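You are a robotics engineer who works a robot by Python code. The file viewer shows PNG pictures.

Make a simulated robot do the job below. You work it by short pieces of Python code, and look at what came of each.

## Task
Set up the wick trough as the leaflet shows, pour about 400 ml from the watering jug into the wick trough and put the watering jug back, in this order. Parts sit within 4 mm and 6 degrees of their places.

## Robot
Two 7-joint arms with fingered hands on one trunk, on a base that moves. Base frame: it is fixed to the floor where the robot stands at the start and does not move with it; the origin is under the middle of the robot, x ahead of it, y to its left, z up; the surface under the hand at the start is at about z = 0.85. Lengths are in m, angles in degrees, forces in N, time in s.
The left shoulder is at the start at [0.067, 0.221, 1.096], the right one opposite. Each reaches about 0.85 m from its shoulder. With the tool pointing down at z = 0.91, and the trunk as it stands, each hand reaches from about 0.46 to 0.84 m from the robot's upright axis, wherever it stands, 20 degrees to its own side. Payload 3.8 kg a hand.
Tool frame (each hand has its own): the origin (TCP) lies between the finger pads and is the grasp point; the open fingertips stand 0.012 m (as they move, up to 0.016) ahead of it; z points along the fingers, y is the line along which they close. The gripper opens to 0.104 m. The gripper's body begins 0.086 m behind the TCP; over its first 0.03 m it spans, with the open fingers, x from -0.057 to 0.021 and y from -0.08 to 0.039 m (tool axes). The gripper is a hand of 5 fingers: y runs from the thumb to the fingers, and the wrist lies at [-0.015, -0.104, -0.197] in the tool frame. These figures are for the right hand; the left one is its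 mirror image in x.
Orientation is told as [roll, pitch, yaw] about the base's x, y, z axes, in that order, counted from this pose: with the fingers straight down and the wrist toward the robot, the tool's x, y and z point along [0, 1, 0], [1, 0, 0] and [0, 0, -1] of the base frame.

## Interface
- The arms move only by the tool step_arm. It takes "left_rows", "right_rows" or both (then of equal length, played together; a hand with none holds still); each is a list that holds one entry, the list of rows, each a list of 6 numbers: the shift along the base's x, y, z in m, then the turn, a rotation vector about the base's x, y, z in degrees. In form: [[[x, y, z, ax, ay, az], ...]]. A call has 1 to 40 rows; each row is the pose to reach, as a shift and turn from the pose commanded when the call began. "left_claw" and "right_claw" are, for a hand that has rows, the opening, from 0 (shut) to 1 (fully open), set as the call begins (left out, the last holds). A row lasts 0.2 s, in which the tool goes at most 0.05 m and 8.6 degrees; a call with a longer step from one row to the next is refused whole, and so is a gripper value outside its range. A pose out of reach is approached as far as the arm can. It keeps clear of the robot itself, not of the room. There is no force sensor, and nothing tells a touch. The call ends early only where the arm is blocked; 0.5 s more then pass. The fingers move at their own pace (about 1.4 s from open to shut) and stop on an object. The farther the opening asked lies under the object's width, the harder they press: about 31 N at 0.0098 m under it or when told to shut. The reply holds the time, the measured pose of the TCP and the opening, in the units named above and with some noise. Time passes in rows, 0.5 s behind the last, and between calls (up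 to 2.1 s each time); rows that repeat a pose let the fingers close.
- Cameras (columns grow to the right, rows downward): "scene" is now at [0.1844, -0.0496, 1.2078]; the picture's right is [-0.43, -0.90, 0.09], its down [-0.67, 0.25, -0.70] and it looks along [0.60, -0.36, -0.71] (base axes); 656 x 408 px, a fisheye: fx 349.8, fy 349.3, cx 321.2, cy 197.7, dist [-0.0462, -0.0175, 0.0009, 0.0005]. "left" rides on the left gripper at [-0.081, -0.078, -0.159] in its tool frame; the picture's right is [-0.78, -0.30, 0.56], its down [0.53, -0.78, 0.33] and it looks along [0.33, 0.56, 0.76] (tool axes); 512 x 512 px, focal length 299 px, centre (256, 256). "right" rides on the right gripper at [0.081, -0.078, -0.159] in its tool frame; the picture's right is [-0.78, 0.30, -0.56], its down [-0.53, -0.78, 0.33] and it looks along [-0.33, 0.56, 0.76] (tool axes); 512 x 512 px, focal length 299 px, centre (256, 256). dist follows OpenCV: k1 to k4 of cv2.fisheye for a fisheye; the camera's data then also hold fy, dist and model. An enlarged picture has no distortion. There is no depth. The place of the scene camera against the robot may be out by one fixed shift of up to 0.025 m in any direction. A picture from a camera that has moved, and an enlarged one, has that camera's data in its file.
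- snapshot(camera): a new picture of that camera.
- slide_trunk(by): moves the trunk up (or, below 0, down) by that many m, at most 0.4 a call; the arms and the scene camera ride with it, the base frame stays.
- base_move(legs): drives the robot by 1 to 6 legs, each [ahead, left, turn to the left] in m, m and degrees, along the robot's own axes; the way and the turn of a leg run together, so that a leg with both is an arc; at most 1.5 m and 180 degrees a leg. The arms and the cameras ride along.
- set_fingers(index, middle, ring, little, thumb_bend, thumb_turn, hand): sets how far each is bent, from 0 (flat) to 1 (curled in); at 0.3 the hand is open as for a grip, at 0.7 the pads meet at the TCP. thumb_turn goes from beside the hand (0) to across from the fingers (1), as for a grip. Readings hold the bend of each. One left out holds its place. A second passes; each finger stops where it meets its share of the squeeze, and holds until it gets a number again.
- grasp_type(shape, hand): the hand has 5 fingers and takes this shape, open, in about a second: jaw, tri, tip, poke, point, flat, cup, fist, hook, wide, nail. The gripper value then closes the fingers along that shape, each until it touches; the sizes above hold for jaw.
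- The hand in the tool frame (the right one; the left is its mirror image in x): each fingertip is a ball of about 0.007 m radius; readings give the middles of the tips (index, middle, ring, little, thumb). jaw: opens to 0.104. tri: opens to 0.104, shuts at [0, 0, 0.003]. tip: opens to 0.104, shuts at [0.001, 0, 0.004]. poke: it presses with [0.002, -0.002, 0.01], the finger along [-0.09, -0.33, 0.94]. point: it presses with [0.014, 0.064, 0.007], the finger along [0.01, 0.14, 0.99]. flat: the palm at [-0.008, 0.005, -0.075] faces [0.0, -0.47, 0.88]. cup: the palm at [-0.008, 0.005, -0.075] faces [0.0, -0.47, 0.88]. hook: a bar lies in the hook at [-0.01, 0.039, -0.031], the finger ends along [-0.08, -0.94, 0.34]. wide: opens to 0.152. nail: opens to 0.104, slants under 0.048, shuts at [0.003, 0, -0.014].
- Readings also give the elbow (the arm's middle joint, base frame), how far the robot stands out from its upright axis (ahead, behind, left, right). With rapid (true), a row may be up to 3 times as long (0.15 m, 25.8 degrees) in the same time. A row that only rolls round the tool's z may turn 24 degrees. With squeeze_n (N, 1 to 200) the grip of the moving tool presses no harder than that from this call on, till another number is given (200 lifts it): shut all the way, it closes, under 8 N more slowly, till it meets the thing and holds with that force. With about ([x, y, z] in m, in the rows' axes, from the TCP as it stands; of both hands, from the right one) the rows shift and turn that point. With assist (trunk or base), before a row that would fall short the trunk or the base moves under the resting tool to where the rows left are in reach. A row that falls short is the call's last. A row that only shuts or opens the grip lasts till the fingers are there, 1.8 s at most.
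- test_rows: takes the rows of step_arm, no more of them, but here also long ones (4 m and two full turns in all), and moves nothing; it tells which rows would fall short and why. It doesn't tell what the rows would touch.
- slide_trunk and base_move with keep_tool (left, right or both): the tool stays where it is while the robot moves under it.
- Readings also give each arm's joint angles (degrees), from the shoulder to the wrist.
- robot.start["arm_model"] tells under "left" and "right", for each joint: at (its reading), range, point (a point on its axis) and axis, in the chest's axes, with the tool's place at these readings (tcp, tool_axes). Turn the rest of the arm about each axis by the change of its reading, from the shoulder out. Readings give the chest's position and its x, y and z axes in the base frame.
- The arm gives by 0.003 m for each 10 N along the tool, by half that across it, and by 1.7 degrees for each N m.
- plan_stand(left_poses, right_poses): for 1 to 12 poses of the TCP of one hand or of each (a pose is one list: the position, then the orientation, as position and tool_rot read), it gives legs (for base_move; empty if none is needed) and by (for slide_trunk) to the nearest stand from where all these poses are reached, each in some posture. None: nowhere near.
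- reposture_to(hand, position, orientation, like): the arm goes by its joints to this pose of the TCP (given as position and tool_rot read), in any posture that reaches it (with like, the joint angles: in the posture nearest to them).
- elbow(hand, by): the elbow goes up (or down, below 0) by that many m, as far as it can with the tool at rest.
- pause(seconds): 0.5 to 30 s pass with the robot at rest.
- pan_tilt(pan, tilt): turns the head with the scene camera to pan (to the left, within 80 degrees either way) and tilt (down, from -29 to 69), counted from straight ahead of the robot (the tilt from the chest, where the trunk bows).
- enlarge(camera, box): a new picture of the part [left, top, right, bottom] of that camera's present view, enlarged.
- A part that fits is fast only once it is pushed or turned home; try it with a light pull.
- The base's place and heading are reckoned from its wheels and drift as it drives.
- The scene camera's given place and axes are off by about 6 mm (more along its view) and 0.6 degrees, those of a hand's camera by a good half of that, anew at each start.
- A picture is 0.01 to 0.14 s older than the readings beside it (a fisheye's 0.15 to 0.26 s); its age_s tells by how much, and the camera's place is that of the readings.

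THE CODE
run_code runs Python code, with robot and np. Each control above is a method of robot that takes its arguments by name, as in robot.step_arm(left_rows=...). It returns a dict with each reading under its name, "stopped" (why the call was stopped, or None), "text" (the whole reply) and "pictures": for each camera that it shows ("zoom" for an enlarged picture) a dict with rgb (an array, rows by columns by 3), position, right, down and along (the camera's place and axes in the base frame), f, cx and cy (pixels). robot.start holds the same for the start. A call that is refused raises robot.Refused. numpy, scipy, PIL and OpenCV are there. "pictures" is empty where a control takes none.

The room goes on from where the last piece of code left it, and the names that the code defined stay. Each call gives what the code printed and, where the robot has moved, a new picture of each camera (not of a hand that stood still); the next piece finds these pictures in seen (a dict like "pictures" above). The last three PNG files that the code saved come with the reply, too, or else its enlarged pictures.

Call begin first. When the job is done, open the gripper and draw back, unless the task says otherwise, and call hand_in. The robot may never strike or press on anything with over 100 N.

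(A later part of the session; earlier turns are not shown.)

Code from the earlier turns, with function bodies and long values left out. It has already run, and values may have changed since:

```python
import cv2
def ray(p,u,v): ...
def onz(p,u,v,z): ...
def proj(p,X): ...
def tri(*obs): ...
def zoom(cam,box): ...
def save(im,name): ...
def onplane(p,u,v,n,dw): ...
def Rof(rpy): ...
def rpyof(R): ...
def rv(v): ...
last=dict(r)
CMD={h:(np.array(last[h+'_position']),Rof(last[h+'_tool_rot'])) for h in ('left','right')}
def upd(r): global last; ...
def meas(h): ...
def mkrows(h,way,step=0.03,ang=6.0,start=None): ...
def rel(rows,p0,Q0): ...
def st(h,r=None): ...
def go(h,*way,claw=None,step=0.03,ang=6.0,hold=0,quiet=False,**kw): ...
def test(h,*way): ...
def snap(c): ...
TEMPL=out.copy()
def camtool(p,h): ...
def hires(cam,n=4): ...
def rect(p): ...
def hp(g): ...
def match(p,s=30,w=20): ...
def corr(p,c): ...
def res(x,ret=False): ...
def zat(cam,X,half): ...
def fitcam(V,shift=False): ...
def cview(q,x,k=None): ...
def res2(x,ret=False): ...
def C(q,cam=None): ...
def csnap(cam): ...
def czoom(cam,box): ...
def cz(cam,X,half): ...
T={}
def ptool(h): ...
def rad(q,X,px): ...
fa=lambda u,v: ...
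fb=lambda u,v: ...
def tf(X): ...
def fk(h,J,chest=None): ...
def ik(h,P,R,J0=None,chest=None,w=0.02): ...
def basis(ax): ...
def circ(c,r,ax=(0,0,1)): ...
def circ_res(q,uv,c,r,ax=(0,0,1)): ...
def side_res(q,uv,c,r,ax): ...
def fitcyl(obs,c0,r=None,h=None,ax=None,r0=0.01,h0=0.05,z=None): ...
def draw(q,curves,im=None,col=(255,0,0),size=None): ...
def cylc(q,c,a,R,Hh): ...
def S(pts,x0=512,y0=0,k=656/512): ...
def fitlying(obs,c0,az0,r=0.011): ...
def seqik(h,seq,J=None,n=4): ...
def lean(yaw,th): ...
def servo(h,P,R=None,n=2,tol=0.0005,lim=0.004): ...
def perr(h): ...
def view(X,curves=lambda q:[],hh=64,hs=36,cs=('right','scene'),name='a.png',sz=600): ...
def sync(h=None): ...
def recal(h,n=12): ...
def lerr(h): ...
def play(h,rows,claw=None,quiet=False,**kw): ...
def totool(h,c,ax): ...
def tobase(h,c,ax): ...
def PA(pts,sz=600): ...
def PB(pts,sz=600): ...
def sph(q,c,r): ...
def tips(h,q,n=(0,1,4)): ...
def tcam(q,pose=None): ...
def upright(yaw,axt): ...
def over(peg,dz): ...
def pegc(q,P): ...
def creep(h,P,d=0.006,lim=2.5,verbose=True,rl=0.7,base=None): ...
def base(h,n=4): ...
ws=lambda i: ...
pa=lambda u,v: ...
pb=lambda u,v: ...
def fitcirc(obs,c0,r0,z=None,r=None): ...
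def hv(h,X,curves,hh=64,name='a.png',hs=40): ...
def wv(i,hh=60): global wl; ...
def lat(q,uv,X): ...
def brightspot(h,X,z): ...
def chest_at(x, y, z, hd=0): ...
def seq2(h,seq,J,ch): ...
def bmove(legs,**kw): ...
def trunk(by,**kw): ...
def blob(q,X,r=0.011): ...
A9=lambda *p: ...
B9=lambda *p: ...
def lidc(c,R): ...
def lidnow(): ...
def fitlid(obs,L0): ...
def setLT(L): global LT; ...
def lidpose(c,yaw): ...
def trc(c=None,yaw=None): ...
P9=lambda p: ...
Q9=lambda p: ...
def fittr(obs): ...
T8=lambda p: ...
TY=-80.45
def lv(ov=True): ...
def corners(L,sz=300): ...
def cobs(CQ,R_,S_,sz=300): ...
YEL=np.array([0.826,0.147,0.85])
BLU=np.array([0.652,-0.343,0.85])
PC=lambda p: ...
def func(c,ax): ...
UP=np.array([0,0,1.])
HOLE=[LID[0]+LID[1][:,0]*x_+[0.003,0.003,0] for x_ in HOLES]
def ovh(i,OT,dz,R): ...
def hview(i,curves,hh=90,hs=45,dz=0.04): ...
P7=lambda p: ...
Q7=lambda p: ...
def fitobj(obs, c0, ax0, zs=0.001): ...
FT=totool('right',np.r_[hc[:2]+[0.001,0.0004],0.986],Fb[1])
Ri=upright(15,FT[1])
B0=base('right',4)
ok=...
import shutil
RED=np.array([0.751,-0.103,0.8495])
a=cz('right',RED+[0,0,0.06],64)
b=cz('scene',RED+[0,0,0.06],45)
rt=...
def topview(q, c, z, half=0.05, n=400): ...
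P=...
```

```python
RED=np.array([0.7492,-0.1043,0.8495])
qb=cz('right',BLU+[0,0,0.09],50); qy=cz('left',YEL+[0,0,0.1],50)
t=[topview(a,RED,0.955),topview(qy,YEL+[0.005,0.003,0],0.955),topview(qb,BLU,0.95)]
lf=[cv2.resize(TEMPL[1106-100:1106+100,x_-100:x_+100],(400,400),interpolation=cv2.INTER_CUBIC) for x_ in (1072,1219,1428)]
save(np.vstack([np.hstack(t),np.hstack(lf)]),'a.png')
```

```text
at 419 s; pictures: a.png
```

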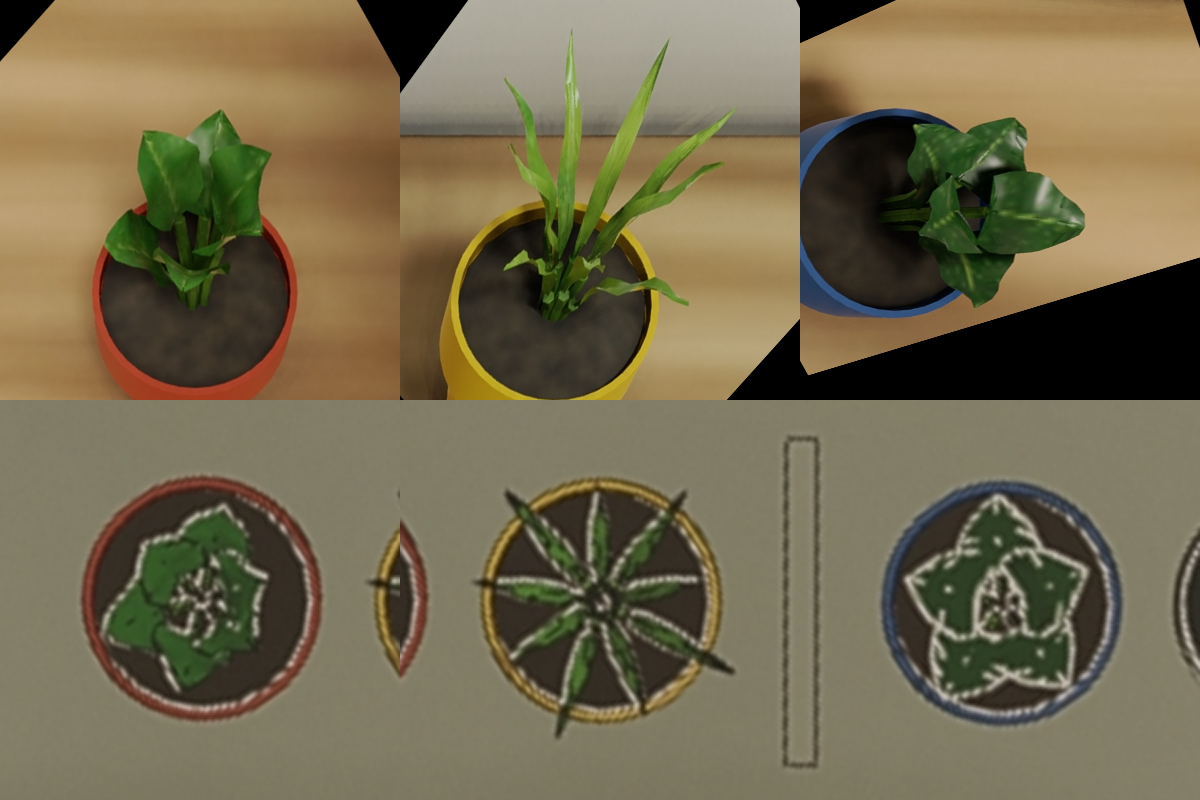

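```python
upd(robot.grasp_type(shape='jaw',hand='right'))
def fing(h,v,rest=0.3):
    r=upd(robot.set_fingers(index=v,middle=v,thumb_bend=v,ring=rest,little=rest,thumb_turn=1.0,hand=h)); print(r[h+'_width'],r[h+'_bend'],r[h+'_fingertips']); return r
fing('right',0.37)
def potc(c,ax): return [circ(c,0.021,ax),circ(c+ax*0.042,0.0298,ax),circ(c+ax*0.062,0.0298,ax)]
Rg=Rof([0,0,15]); G=np.r_[RED[:2],0.9075]+Rg@[0.0015,0,0]
go('right',(G+[0,0,0.13],Rg),(G+[0,0,0.09],None,0.02),hold=2)
for dz in (0.075,0.06,0.045): go('right',(G+[0,0,dz],None),hold=1,quiet=True)
recal('right',4)
go('right',(G+[0,0,0.03],Rg),hold=1)
a,b=hv('right',RED+[0,0,0.07],lambda q:potc(RED,UP),hh=100,hs=55)
```

```text
0.0959 [0.29, 0.37, 0.3, 0.34, 0.36, 0.98] [[0.0058, 0.0588, 0.0023], [-0.0105, 0.0493, 0.0037], [-0.0273, 0.0597, -0.0002], [-0.0415, 0.0539, -0.0168], [-0.0005, -0.0509, 0.0031]]
right pos [0.7499, -0.1041, 0.9998] rot [0.3, -0.2, 14.9] w 0.0959 err mm [ 1.1 -1.2  2.3] J [105.5, 32.1, -80.2, 86.0, 69.3, -73.5, 40.8] elb [0.4411, -0.3886, 1.1273] stop None t 423.5
4 median [0.6 0.  1.  0.6 0.9 0.2] [ 0.16 -0.01 -0.14] sd [0.8 0.8 0.7 0.1 0.5 1.1]
right pos [0.7489, -0.1037, 0.9354] rot [-0.2, 0.1, 15.3] w 0.0972 err mm [ 0.1 -0.8 -2.1] J [99.6, 33.2, -82.3, 88.6, 63.8, -68.8, 43.1] elb [0.4423, -0.3934, 1.0948] stop None t 426.0
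at 426 s; pictures: scene, right, a.png
```

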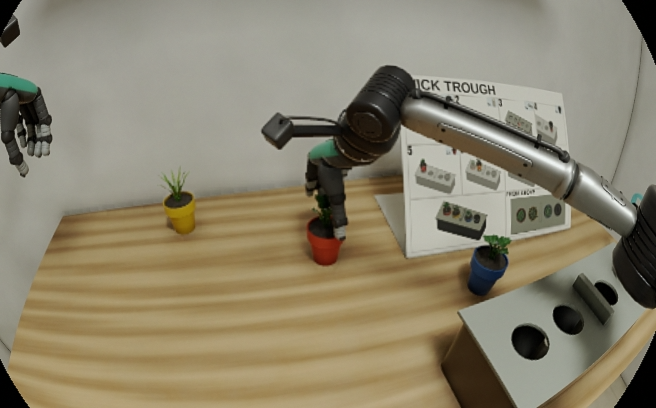

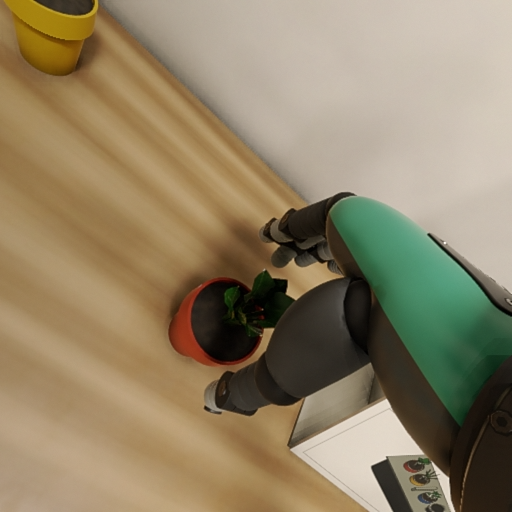

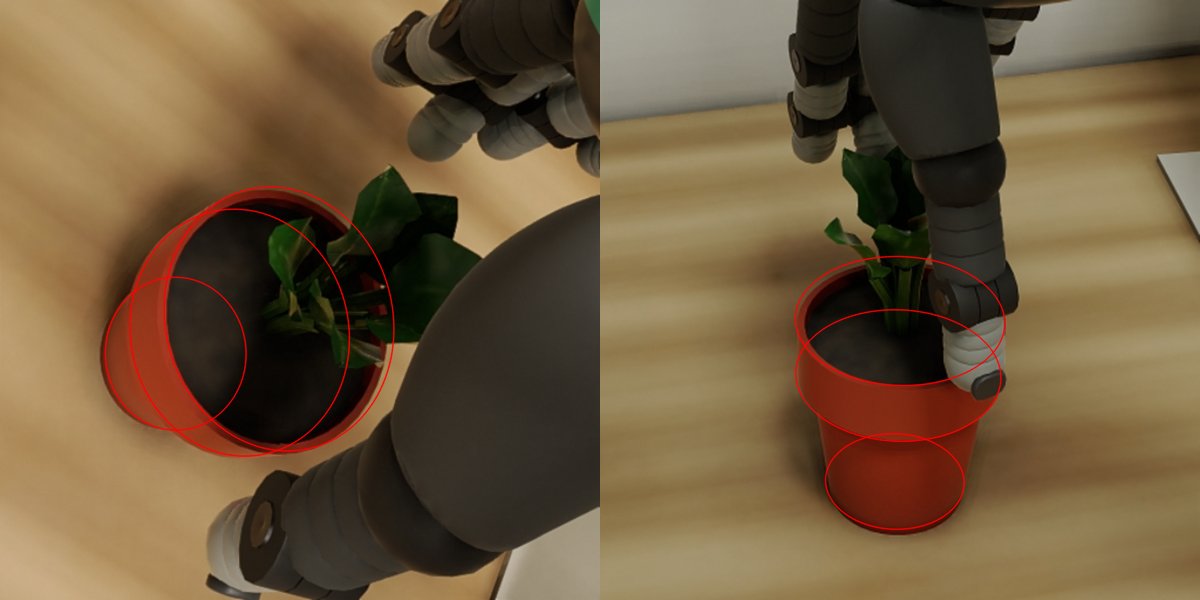

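```python
r=fing('right',0.385)
print(r['text'].split('\n')[-3:])
a,b=hv('right',RED+[0,0,0.07],lambda q:potc(RED,UP),hh=100,hs=55)
```

```text
0.0952 [0.28, 0.38, 0.3, 0.31, 0.39, 0.98] [[0.0067, 0.0606, 0.002], [-0.0115, 0.0496, 0.0041], [-0.0273, 0.0597, -0.0002], [-0.0428, 0.0571, -0.0193], [0.0, -0.0491, 0.0029]]
['chest position: [0.1424, -0.0383, 1.1085]', 'chest axes: [[0.9809, 0.0009, -0.1946], [-0.001, 1.0, -0.0001], [0.1946, 0.0003, 0.9809]]', 'head pan, tilt: [-5.1, 22.0]']
at 427 s; pictures: scene, a.png
```

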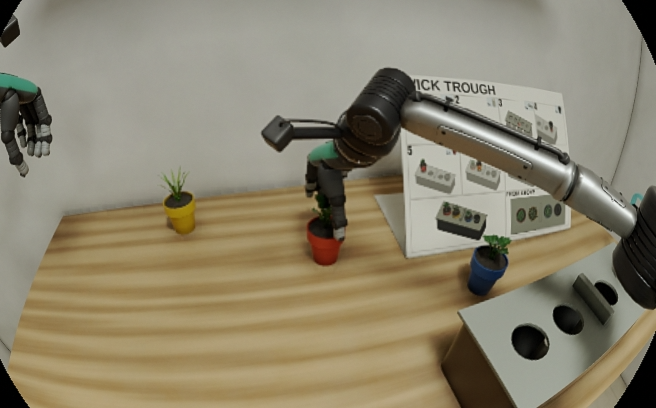

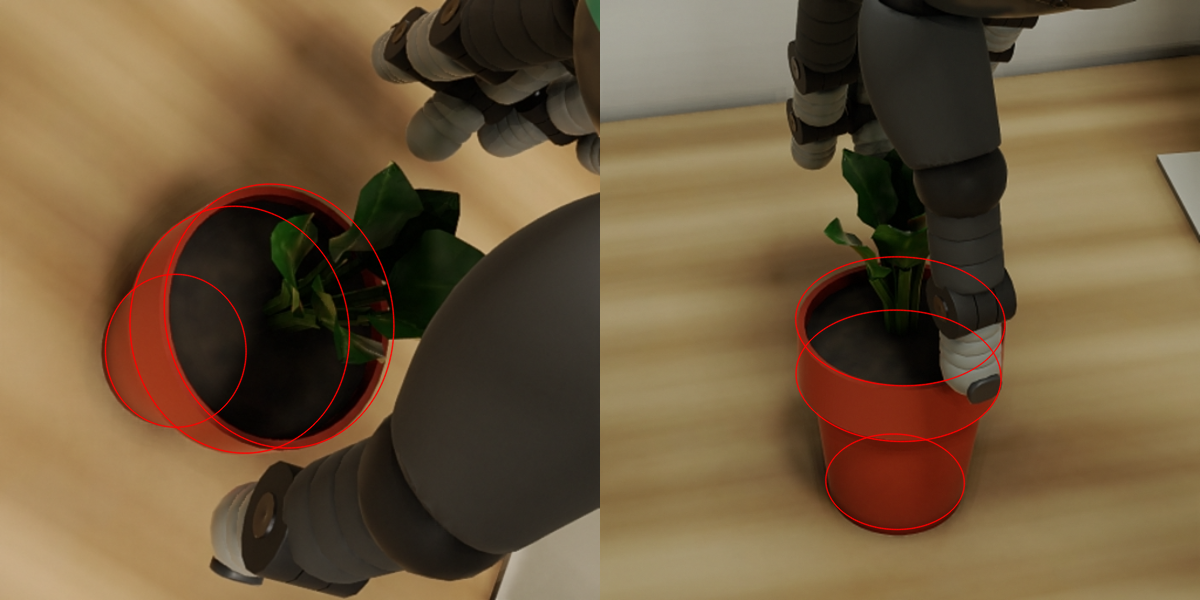

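```python
go('right',(G+[0,0,0.09],None),step=0.015,quiet=True)
upd(robot.grasp_type(shape='tri',hand='right'))
G=np.r_[RED[:2],0.9080]+Rg@[-0.0003,0,0]
go('right',(None,None),claw=0.82,hold=5); print(last['right_bend'],last['right_fingertips'])
go('right',(G+[0,0,0.05],Rg),step=0.012,hold=1,quiet=True)
ok=creep('right',G+[0,0,0.012],0.008,lim=3.2)
a,b=hv('right',RED+[0,0,0.07],lambda q:potc(RED,UP),hh=100,hs=55)
```

```text
right pos [0.7481, -0.1028, 0.9975] rot [-0.2, 0.1, 15.3] w 0.0855 err mm [-0.7  0.1  0. ] J [104.7, 31.8, -79.6, 86.0, 68.6, -73.8, 40.2] elb [0.4418, -0.3862, 1.1232] stop None t 431.2
[0.37, 0.38, 0.95, 0.96, 0.37, 0.98] [[0.0091, 0.0489, 0.0042], [-0.0086, 0.0494, 0.0038], [-0.0252, -0.0065, -0.0562], [-0.0373, -0.0076, -0.0619], [-0.0003, -0.0503, 0.0027]]
   [ 0.7493 -0.1046  0.9504] de [ 0.8 -0.  -0.1] dr [-0.15 -0.02 -0.08] w 0.0855
   [ 0.7493 -0.1046  0.9428] de [-0.1 -0.1 -0.4] dr [-0.03  0.03 -0.02] w 0.0855
   [ 0.7493 -0.1046  0.9352] de [-0.  -0.1 -1. ] dr [-0.06  0.04 -0.02] w 0.0855
   [ 0.7493 -0.1046  0.9276] de [-0.9  0.4 -1.2] dr [-0.1   0.05 -0.05] w 0.0855
   [ 0.7493 -0.1046  0.92  ] de [-0.5  0.3 -0.7] dr [-0.03  0.12  0.  ] w 0.0855
at 436 s; pictures: scene, right, a.png
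```

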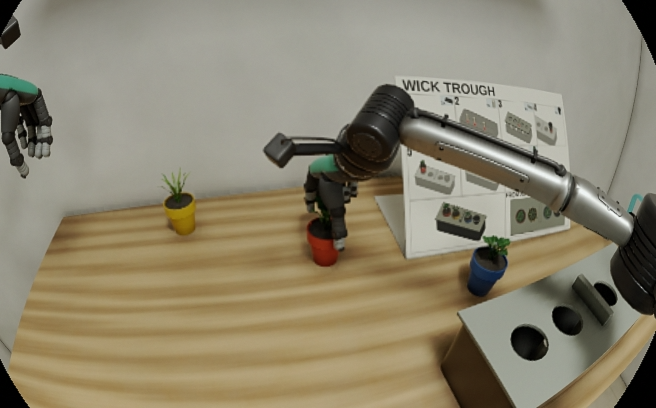

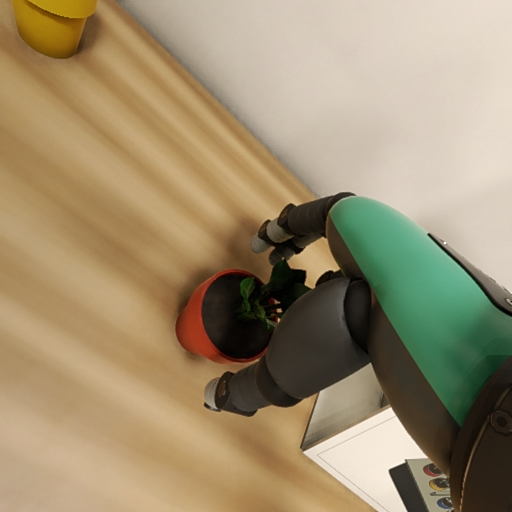

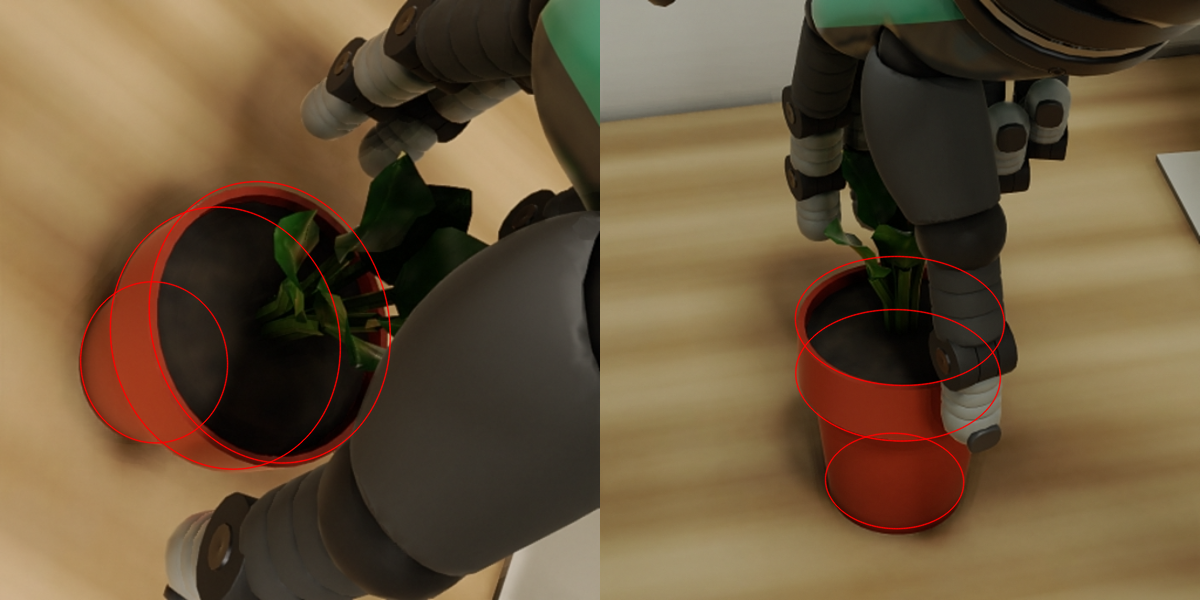

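```python
ok=creep('right',G,0.004,lim=3); assert ok
a,b=hv('right',RED+[0,0,0.07],lambda q:potc(RED,UP),hh=100,hs=55,name='b.png')
go('right',(None,None),claw=0.0,hold=8,squeeze_n=12); print(last['right_fingertips'])
assert 0.045<last['right_width']<0.065
PT=totool('right',RED,UP); print(PT)
P=CMD['right'][0]
go('right',(P+[0,0,0.006],None,0.003),(P+[0,0,0.025],None,0.008),hold=2)
a,b=hv('right',tobase('right',*PT)[0]+[0,0,0.06],lambda q:potc(*tobase('right',*PT)),hh=100,hs=55)
```

```text
[ 0.7493 -0.1046  0.916 ] de [-0.2  0.3  0.5] dr [ 0.02 -0.01 -0.1 ] w 0.0855
   [ 0.7493 -0.1046  0.912 ] de [ 1.4  0.6 -0.5] dr [ 0.07 -0.01 -0.02] w 0.0855
   [ 0.7493 -0.1046  0.908 ] de [ 0.1 -0.9 -0.4] dr [-0.05 -0.07 -0.01] w 0.0855
right pos [0.7491, -0.1056, 0.9069] rot [-0.2, 0.1, 15.3] w 0.0512 err mm [-0.2 -1.  -1.1] J [96.7, 33.6, -83.6, 88.8, 61.2, -66.0, 44.1] elb [0.4378, -0.3974, 1.0832] stop None t 440.4
[[0.0083, 0.0318, 0.0034], [-0.0084, 0.0307, 0.0038], [-0.0243, -0.0052, -0.0659], [-0.037, -0.0064, -0.0713], [0.0004, -0.0359, 0.0029]]
(array([0.0003, 0.    , 0.0585]), array([ 0.,  0., -1.]))
right pos [0.7484, -0.1059, 0.9318] rot [-0.2, 0.1, 15.3] w 0.0512 err mm [-0.9 -1.3 -1.2] J [100.1, 33.6, -83.5, 88.7, 64.2, -67.9, 43.3] elb [0.4393, -0.3972, 1.0944] stop None t 442.1
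at 442 s; pictures: scene, right, b.png, a.png
```

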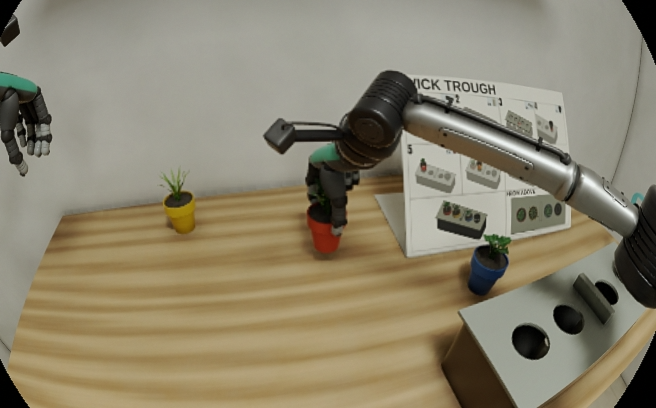

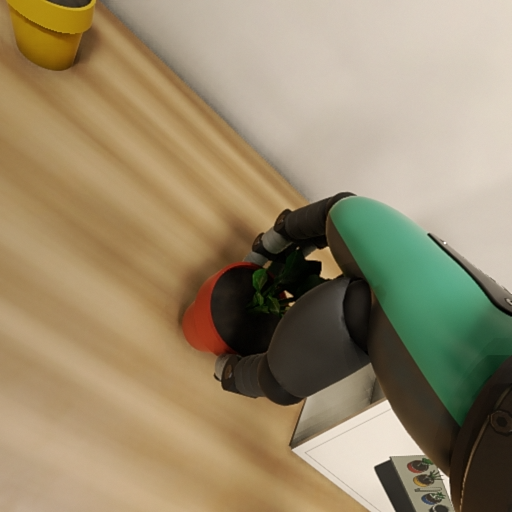

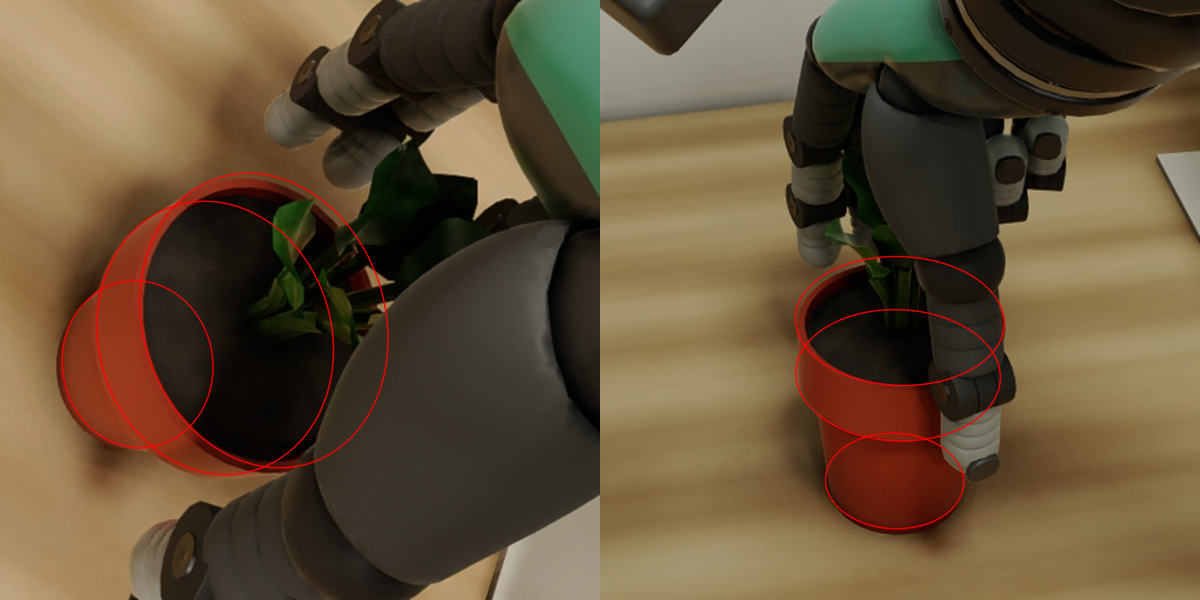

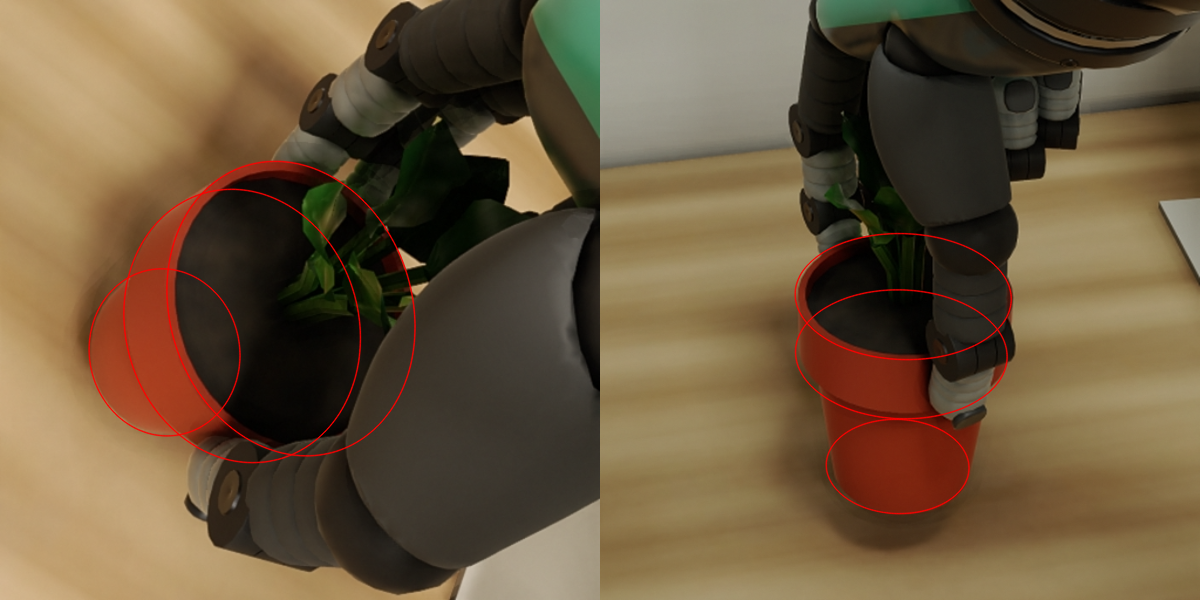

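```python
for i in range(3): HOLE[i]=HOLE[i]+[-0.0028,-0.001,0]
go('right',([0.745,-0.105,1.0],None,0.015),([0.62,-0.2,1.08],None,0.025),quiet=True)
trunk(0.12,keep_tool='both')
upd(robot.pan_tilt(pan=-45,tilt=48))
Ri=Rof([0,0,15])
way=[(ovh(0,PT,0.06,Ri),Ri,0.02),(ovh(0,PT,0.04,Ri),Ri,0.01)]
r=test('right',*way,(ovh(0,PT,-0.045,Ri),Ri)); assert 'every row' in r['text']
go('right',*way,hold=2)
for dz in (0.036,0.033,0.03): go('right',(ovh(0,PT,dz,Ri),None),hold=1,quiet=True)
recal('right',4); go('right',(ovh(0,PT,0.028,Ri),Ri),hold=2)
a,b=hview(0,lambda q:[],hh=100,hs=55)
```

```text
None [0.1037, -0.0396, 1.2333] [-0.303, 0.153]
right hand would fall short: row 9, 10, 11, 12 (row 9: joint 4 at its end (1 is at the shoulder); short by 0.004 m and 0.0 degrees; another posture of the arm reaches the last pose; with assist the robot looks for a place from which the rows are in reach)
right fingertips at the last pose, as now bent (base frame): [[0.502, -0.28, 0.964], [0.505, -0.296, 0.964], [0.475, -0.321, 1.033], [0.476, -0.333, 1.039], [0.438, -0.305, 0.965]]
Traceback (most recent call last):
  File "code106", line 8, in <module>
    r=test('right',*way,(ovh(0,PT,-0.045,Ri),Ri)); assert 'every row' in r['text']
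                                                          ^^^^^^^^^^^^^^^^^^^^^^^^
AssertionError
at 449 s; pictures: scene, right
```

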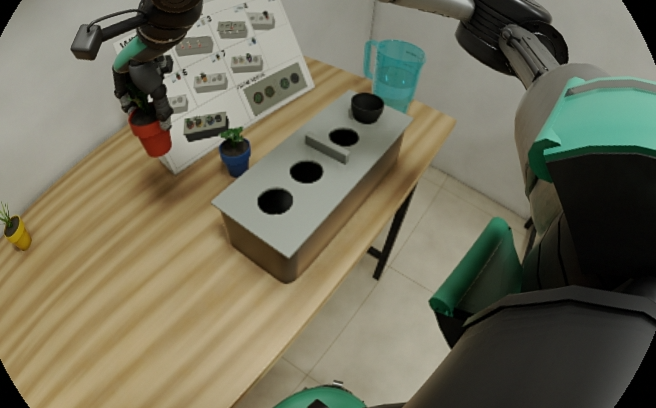

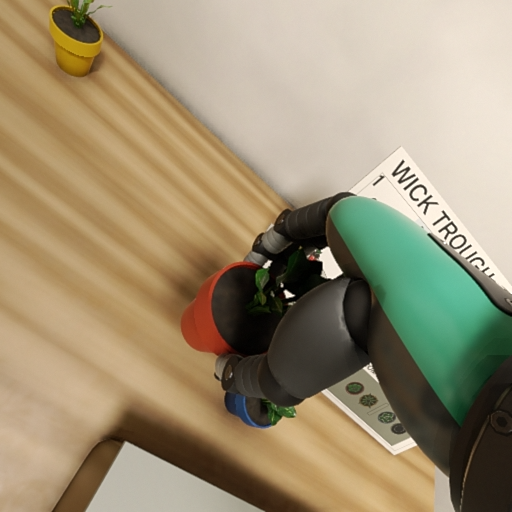

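```python
upd(robot.pan_tilt(pan=12,tilt=32))
upd(robot.grasp_type(shape='tri',hand='left'))
sync('left')
test('left',([0.72,0.22,1.10],[0,0,-5]),([0.83,0.15,1.05],[0,0,-5]),([0.83,0.15,0.905],[0,0,-5]))
go('left',([0.74,0.22,1.10],[0,0,-5]),claw=0.85,hold=3)
a=cz('left',YEL+[0,0,0.07],64); b=cz('scene',YEL+[0,0,0.07],45)
save(np.hstack([cv2.resize(q['rgb'],(700,700)) for q in (a,b)]),'a.png')
```

```text
every row is in reach
left fingertips at the last pose, as now bent (base frame): [[0.888, 0.136, 0.902], [0.89, 0.154, 0.901], [0.824, 0.176, 0.96], [0.825, 0.187, 0.967], [0.771, 0.154, 0.904]]
left pos [0.7379, 0.2204, 1.0989] rot [0.0, 0.1, -5.3] w 0.0858 err mm [-2.1  0.4 -1.1] J [101.2, 51.5, -90.2, 83.4, 76.4, -63.6, 30.0] elb [0.3442, 0.3923, 1.2579] stop None t 454.5
at 455 s; pictures: scene, left, a.png
```

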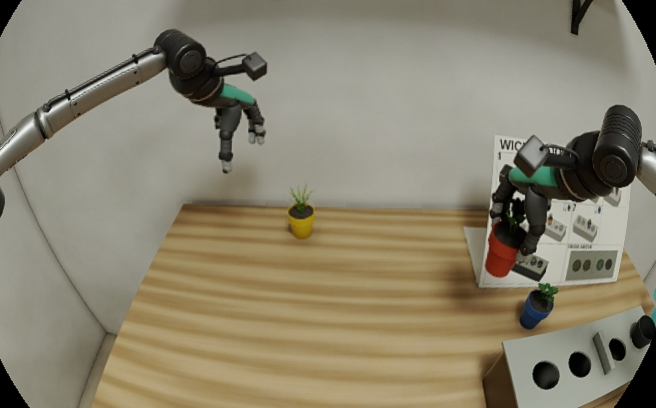

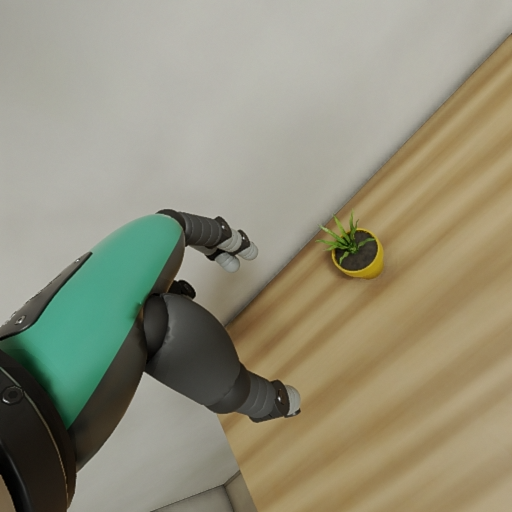

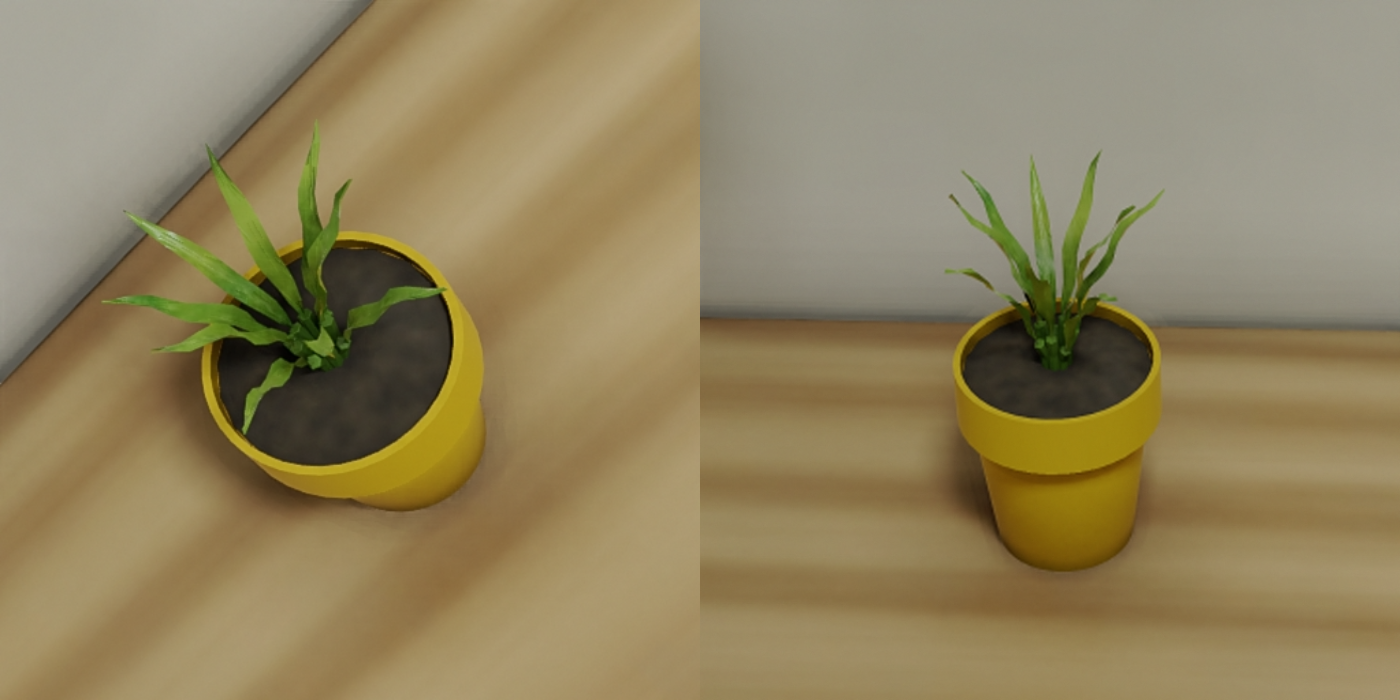

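```python
yt=fitcirc([(a,P7([(202,368),(240,440),(320,474),(420,432),(463,330),(420,255),(355,231)])),(b,Q7([(953,362),(1160,358),(1057,425),(990,314),(1125,312)]))],[0.83,0.15,0.912],0.0297)
YEL=np.r_[yt[0][:2],0.8495]
Rt=rv([0,0,TY])
for nm,u,v in [('A',(103,301),(962,171)),('B',(123,211),(1031,155)),('C',(207,145),(1101,150)),('D',(316,120),(1165,189)),('E',(351,179),(1135,206)),('F',(446,290),(1117,298)),('G',(245,433),(944,270)),('H',(153,350),(949,195))]:
    X,e=tri((a,*P7([u])[0]),(b,*Q7([v])[0])); d=Rt.T@(X-yt[0]); print(nm,round(np.degrees(np.arctan2(d[1],d[0]))),round(np.hypot(*d[:2])*1000),round(d[2]*1000),e)
```

```text
[0.8343 0.151  0.9108] r 0.0294 res [ 0.4 -0.9  0.3  0.1 -0.  -0.4  0.   0.   0.2  0.3  0.4 -0.1]
A 144 33 51 [0.0001, 0.0001]
B 104 37 46 [0.0003, 0.0003]
C 64 29 55 [0.0002, 0.0002]
D 24 34 50 [0.0004, 0.0004]
E -16 25 58 [0.0003, 0.0003]
F -57 38 45 [0.0005, 0.0005]
G -135 36 49 [0.0002, 0.0002]
H -175 27 57 [0.0001, 0.0001]
at 455 s; pictures: none, as the robot has not moved
```

```python
go('right',([0.58,-0.30,1.08],None),step=0.02,quiet=True)
Rg=Rof([0,0,-12]); G=np.r_[YEL[:2],0.9080]
go('left',(G+[-0.02,0.01,0.15],Rg),(G+[0,0,0.10],None,0.02),hold=2)
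for dz in (0.09,0.08,0.07): go('left',(G+[0,0,dz],None),hold=1,quiet=True)
recal('left',4)
go('left',(G+[0,0,0.065],Rg),hold=1)
ok=creep('left',G+[0,0,0.025],0.008,lim=3.2)
a,b=hv('left',YEL+[0,0,0.07],lambda q:potc(YEL,UP),hh=100,hs=55)
```

```text
left pos [0.8353, 0.1501, 1.0086] rot [-0.2, 0.0, -12.0] w 0.0858 err mm [ 1.  -0.9  0.6] J [89.8, 24.8, -87.0, 45.9, 80.1, -52.2, 11.2] elb [0.4177, 0.2774, 1.2157] stop None t 458.3
4 median [ 0.9 -0.2  0.7 -0.3 -0.6  1.1] [-0.21 -0.   -0.1 ] sd [0.2 0.6 0.3 0.7 0.7 0.5]
left pos [0.8339, 0.1503, 0.9732] rot [0.2, 0.2, -12.1] w 0.0858 err mm [-0.4 -0.7  0.2] J [86.5, 24.2, -87.1, 44.9, 78.5, -49.1, 11.3] elb [0.4191, 0.2738, 1.2002] stop None t 460.6
   [0.8343 0.151  0.965 ] de [-0.3  1.6 -0.8] dr [ 0.33 -0.   -0.07] w 0.0858
   [0.8343 0.151  0.957 ] de [ 1.2  1.3 -1. ] dr [ 0.2  -0.01 -0.18] w 0.0858
   [0.8343 0.151  0.949 ] de [ 0.9  1.6 -0.6] dr [ 0.24 -0.06 -0.02] w 0.0858
   [0.8343 0.151  0.941 ] de [ 1.6  0.9 -1.9] dr [ 0.19 -0.01  0.01] w 0.0858
   [0.8343 0.151  0.933 ] de [ 1.4  1.1 -0.3] dr [ 0.21 -0.06 -0.13] w 0.0858
at 464 s; pictures: scene, right, left, a.png
```

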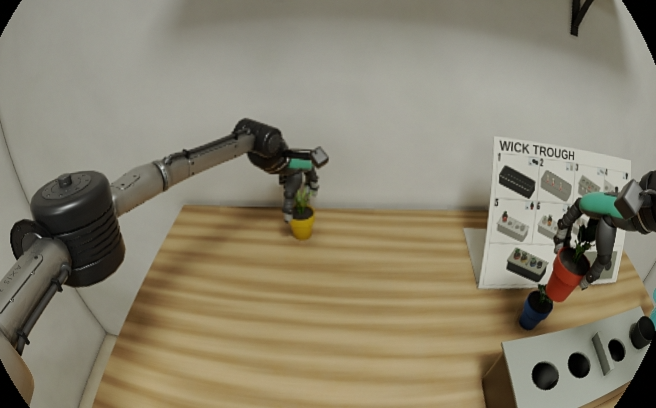

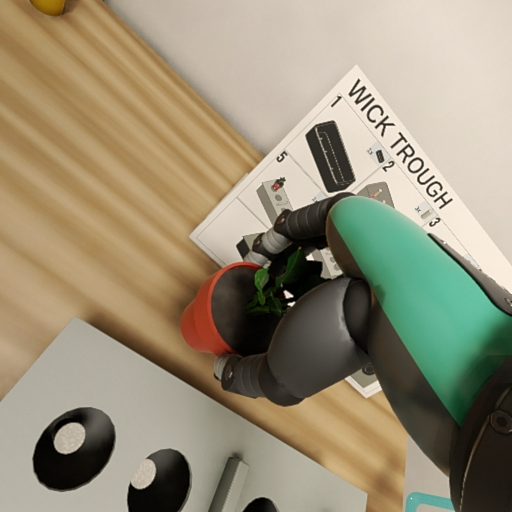

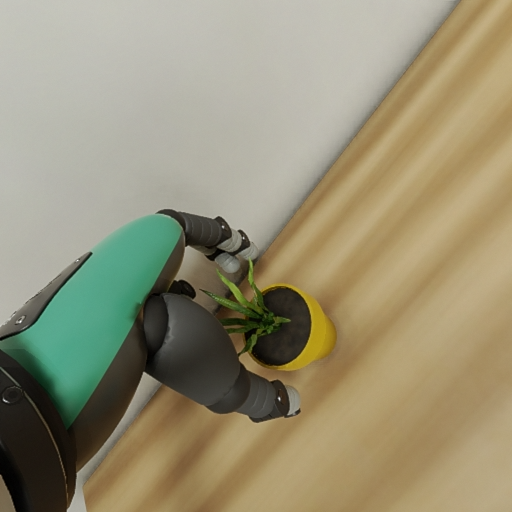

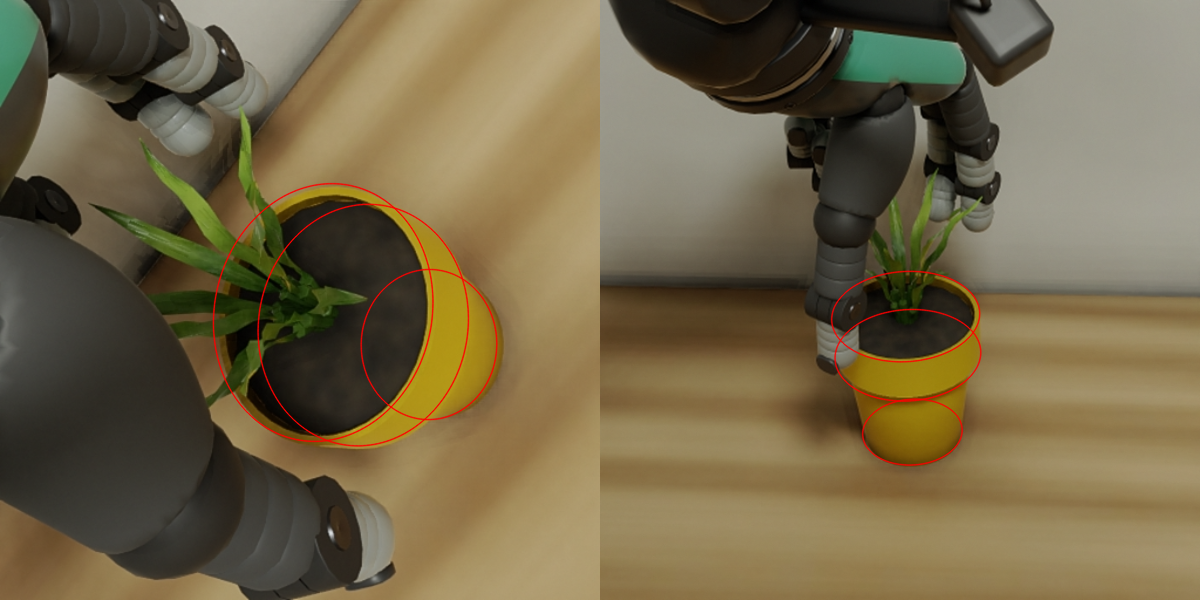

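```python
G=G+Rg@[-0.0007,-0.0007,0]
ok=creep('left',G,0.005,lim=3)
a,b=hv('left',YEL+[0,0,0.07],lambda q:potc(YEL,UP),hh=100,hs=55)
```

```text
[0.8341 0.1509 0.9288] de [-0.1 -1.1  0.7] dr [ 0.15  0.05 -0.06] w 0.0858
   [0.834  0.1508 0.9247] de [-0.1  0.2  0.6] dr [ 0.17 -0.02 -0.01] w 0.0858
   [0.8338 0.1507 0.9205] de [ 0.2 -0.7 -0.2] dr [ 0.2   0.03 -0.17] w 0.0858
   [0.8337 0.1506 0.9163] de [-0.8 -0.   0.5] dr [0.05 0.06 0.07] w 0.0858
   [0.8336 0.1505 0.9122] de [-0.4 -0.   0.3] dr [ 0.12  0.06 -0.14] w 0.0858
   [0.8334 0.1504 0.908 ] de [ 0.4 -0.6  4.4] dr [ 0.25 -0.2  -0.13] w 0.0899
contact?
at 470 s; pictures: scene, left, a.png
```

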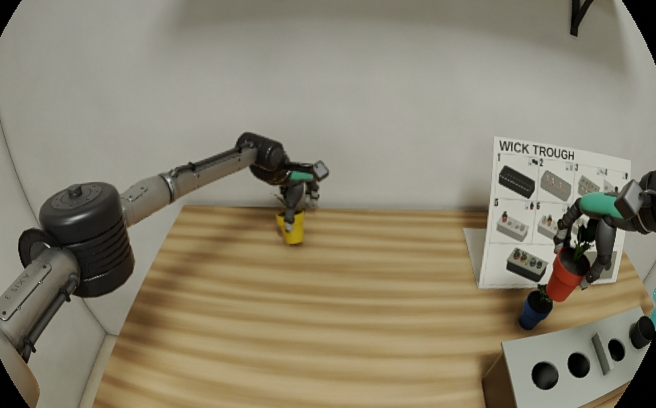

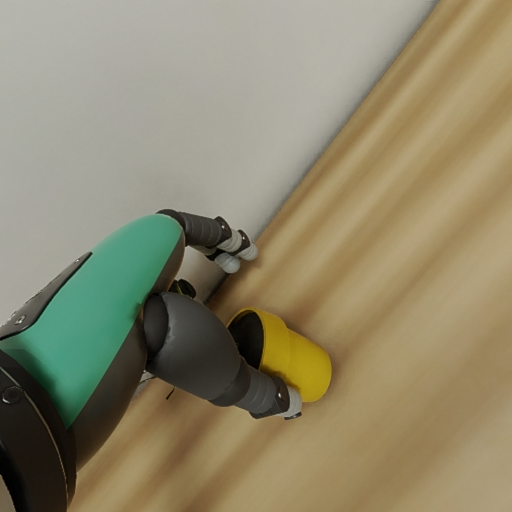

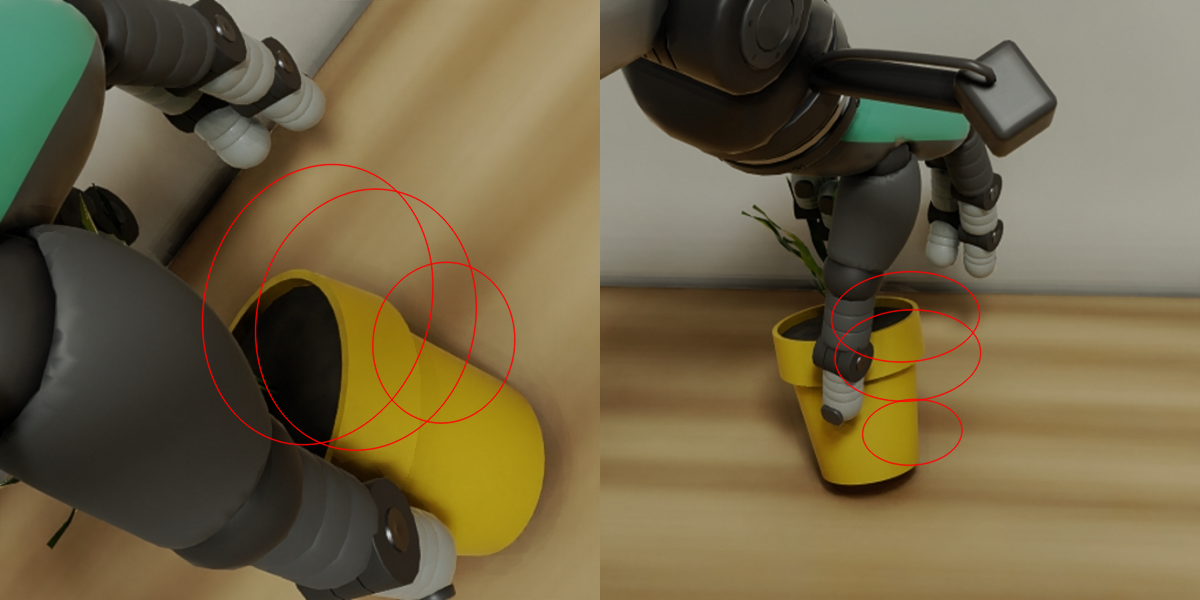

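```python
r=upd(robot.pause(seconds=0.5)); st('left'); print(r['left_bend'],r['left_fingertips'])
a=cz('left',YEL+[-0.02,0.02,0.06],100); b=cz('scene',YEL+[-0.02,0.02,0.07],40); c_=cz('right',YEL+[-0.02,0.02,0.07],43)
save(np.hstack([cv2.resize(q['rgb'],(700,700)) for q in (a,b)]),'a.png')
```

```text
left pos [0.8341, 0.1513, 0.9117] rot [0.5, 0.0, -12.1] w 0.0891 err mm [0.7 0.9 3.7] J [81.4, 19.9, -89.6, 36.9, 80.9, -42.0, 7.6] elb [0.42, 0.2534, 1.1747] stop None t 470.4
[0.36, 0.36, 0.95, 0.96, 0.36, 0.98] [[-0.0083, 0.0516, 0.0038], [0.0093, 0.0509, 0.0039], [0.0249, -0.0077, -0.0557], [0.0362, -0.0077, -0.062], [0.0, -0.0516, 0.003]]
at 470 s; pictures: scene, a.png
```

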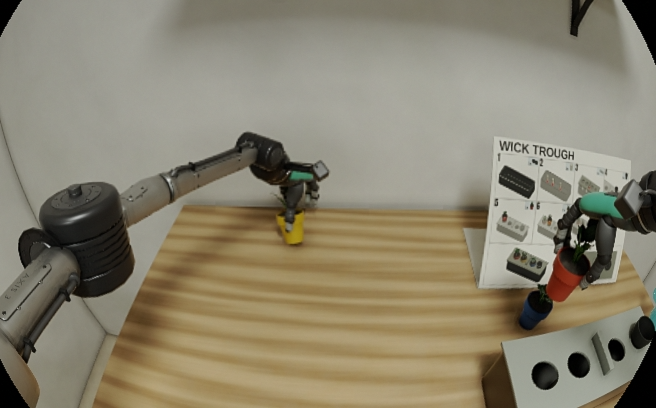

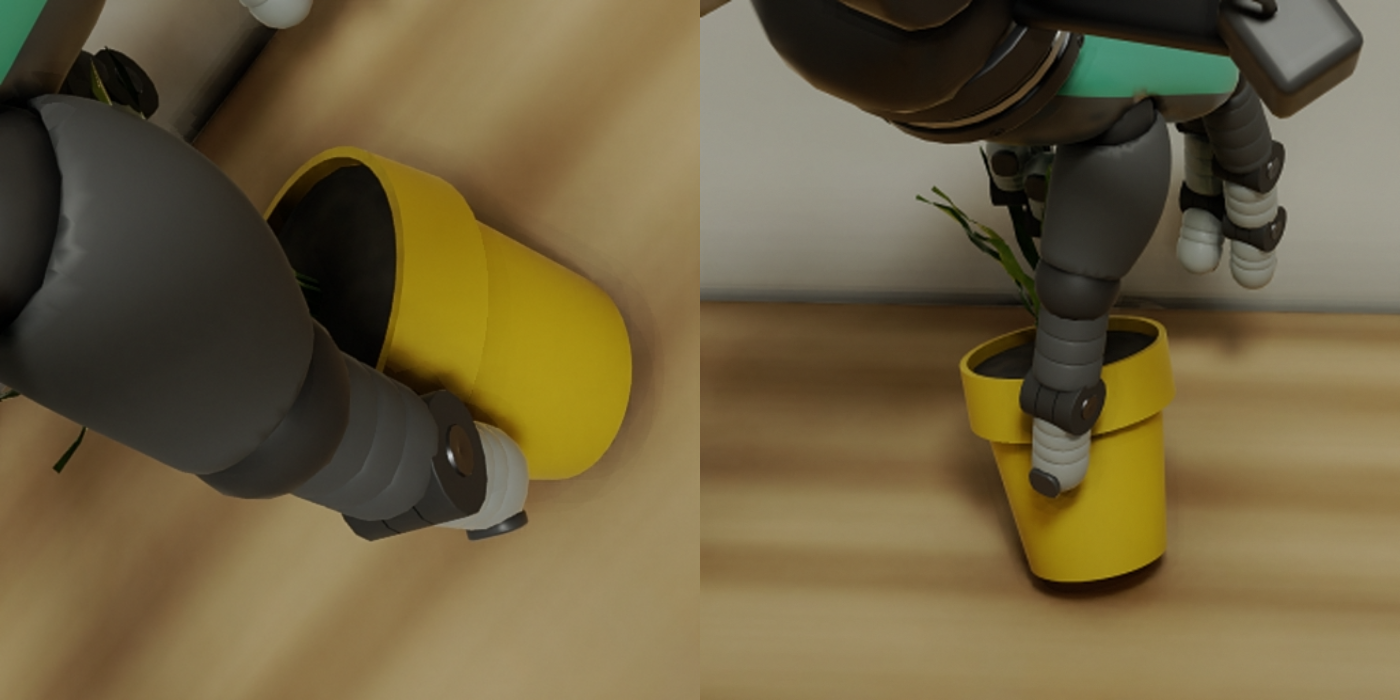

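```python
Y2=fitobj([(a,0.062,0.0298,P7([(345,147),(404,240),(388,360),(270,208),(385,180)])),(a,0,0.0212,P7([(632,365),(612,298),(575,477),(620,432)])),(b,0.062,0.0298,Q7([(960,368),(1167,335),(1130,317),(1000,387),(1140,361)])),(b,0,0.0212,Q7([(1030,570),(1085,582),(1166,552),(1130,574)]))],YEL+[-0.035,0.02,0.008],np.array([0.3,0.2,0.93]),zs=0.01)
print('tilt',np.degrees(np.arccos(Y2[1][2])),'top',Y2[0]+Y2[1]*0.062,'in tool',totool('left',Y2[0]+Y2[1]*0.062,Y2[1]),'lowest z',circ(Y2[0],0.0212,Y2[1])[:,2].min())
save(np.hstack([draw(q,potc(*Y2),cv2.resize(q['rgb'],(700,700))) for q in (a,b)]),'a.png')
```

```text
obj [0.8056 0.16   0.8548] [17.93 12.56] dz -0.0027 res [ 0.8 -0.3 -0.5  0.9 -0.8  0.2 -0.3  0.3  0.7 -0.2  0.3  0.2  0.3  1.   0.   0.2 -0.2  0.6]
tilt 22.459913307623 top [0.825  0.1736 0.9121] in tool (array([ 0.0209, -0.0131, -0.0041]), array([ 0.2795,  0.2605, -0.9241])) lowest z 0.8466646746564791
at 470 s; pictures: a.png
```

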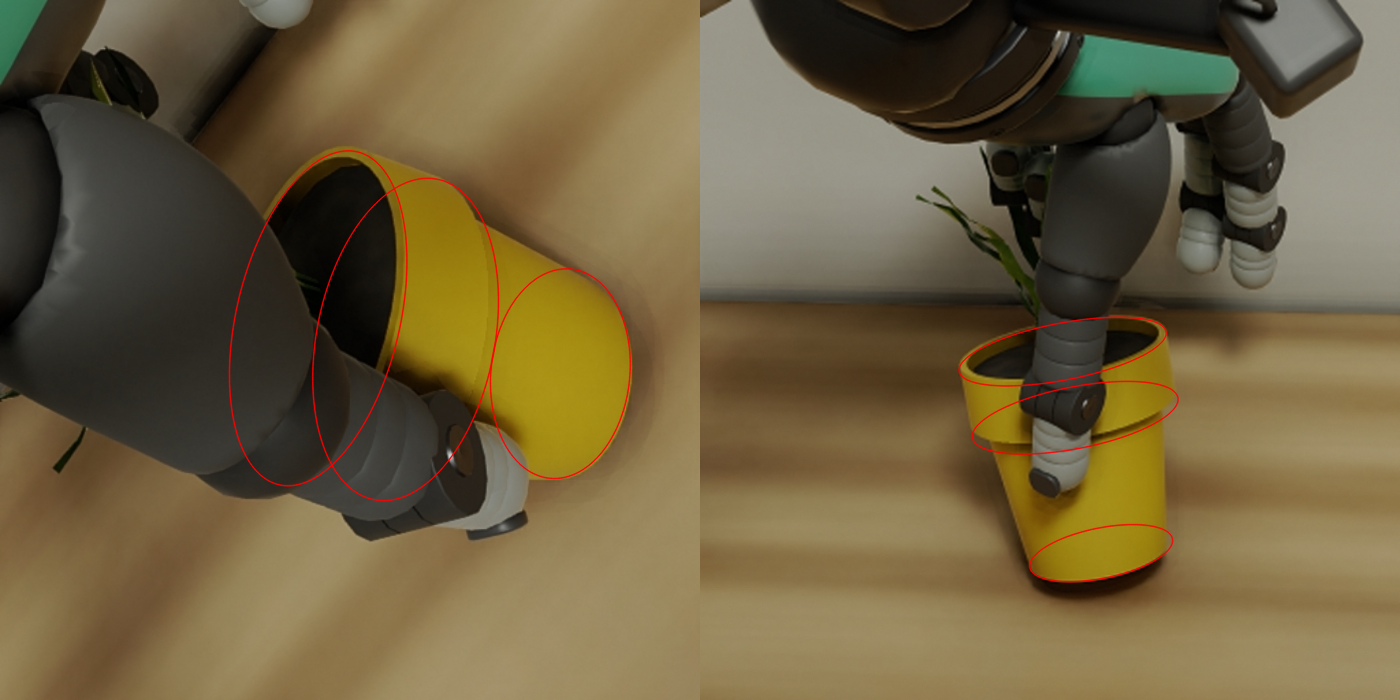

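```python
P=CMD['left'][0]; dirb=np.array([0.805,0.159,0])-np.r_[P[:2],0]
go('left',(P+[0,0,0.004],None),hold=1,quiet=True); print(lerr('left'))
go('left',(P+[0,0,0.012]+dirb*0.4,None),step=0.002,hold=2); print(lerr('left'))
a=cz('left',YEL+[-0.02,0.02,0.06],100); b=cz('scene',YEL+[-0.02,0.02,0.07],40)
save(np.hstack([cv2.resize(q['rgb'],(700,700)) for q in (a,b)]),'a.png')
```

```text
(array([ 0.3084,  1.6737, -0.3109]), array([ 0.4389,  0.128 , -0.1324]))
left pos [0.8231, 0.1545, 0.9184] rot [0.2, 0.1, -12.1] w 0.0889 err mm [ 1.   0.6 -1.6] J [82.4, 25.1, -90.6, 46.1, 78.0, -43.0, 13.3] elb [0.4125, 0.2779, 1.1826] stop None t 473.4
(array([ 0.0657,  0.209 , -1.4931]), array([ 0.3757,  0.0628, -0.13  ]))
at 473 s; pictures: scene, left, a.png
```

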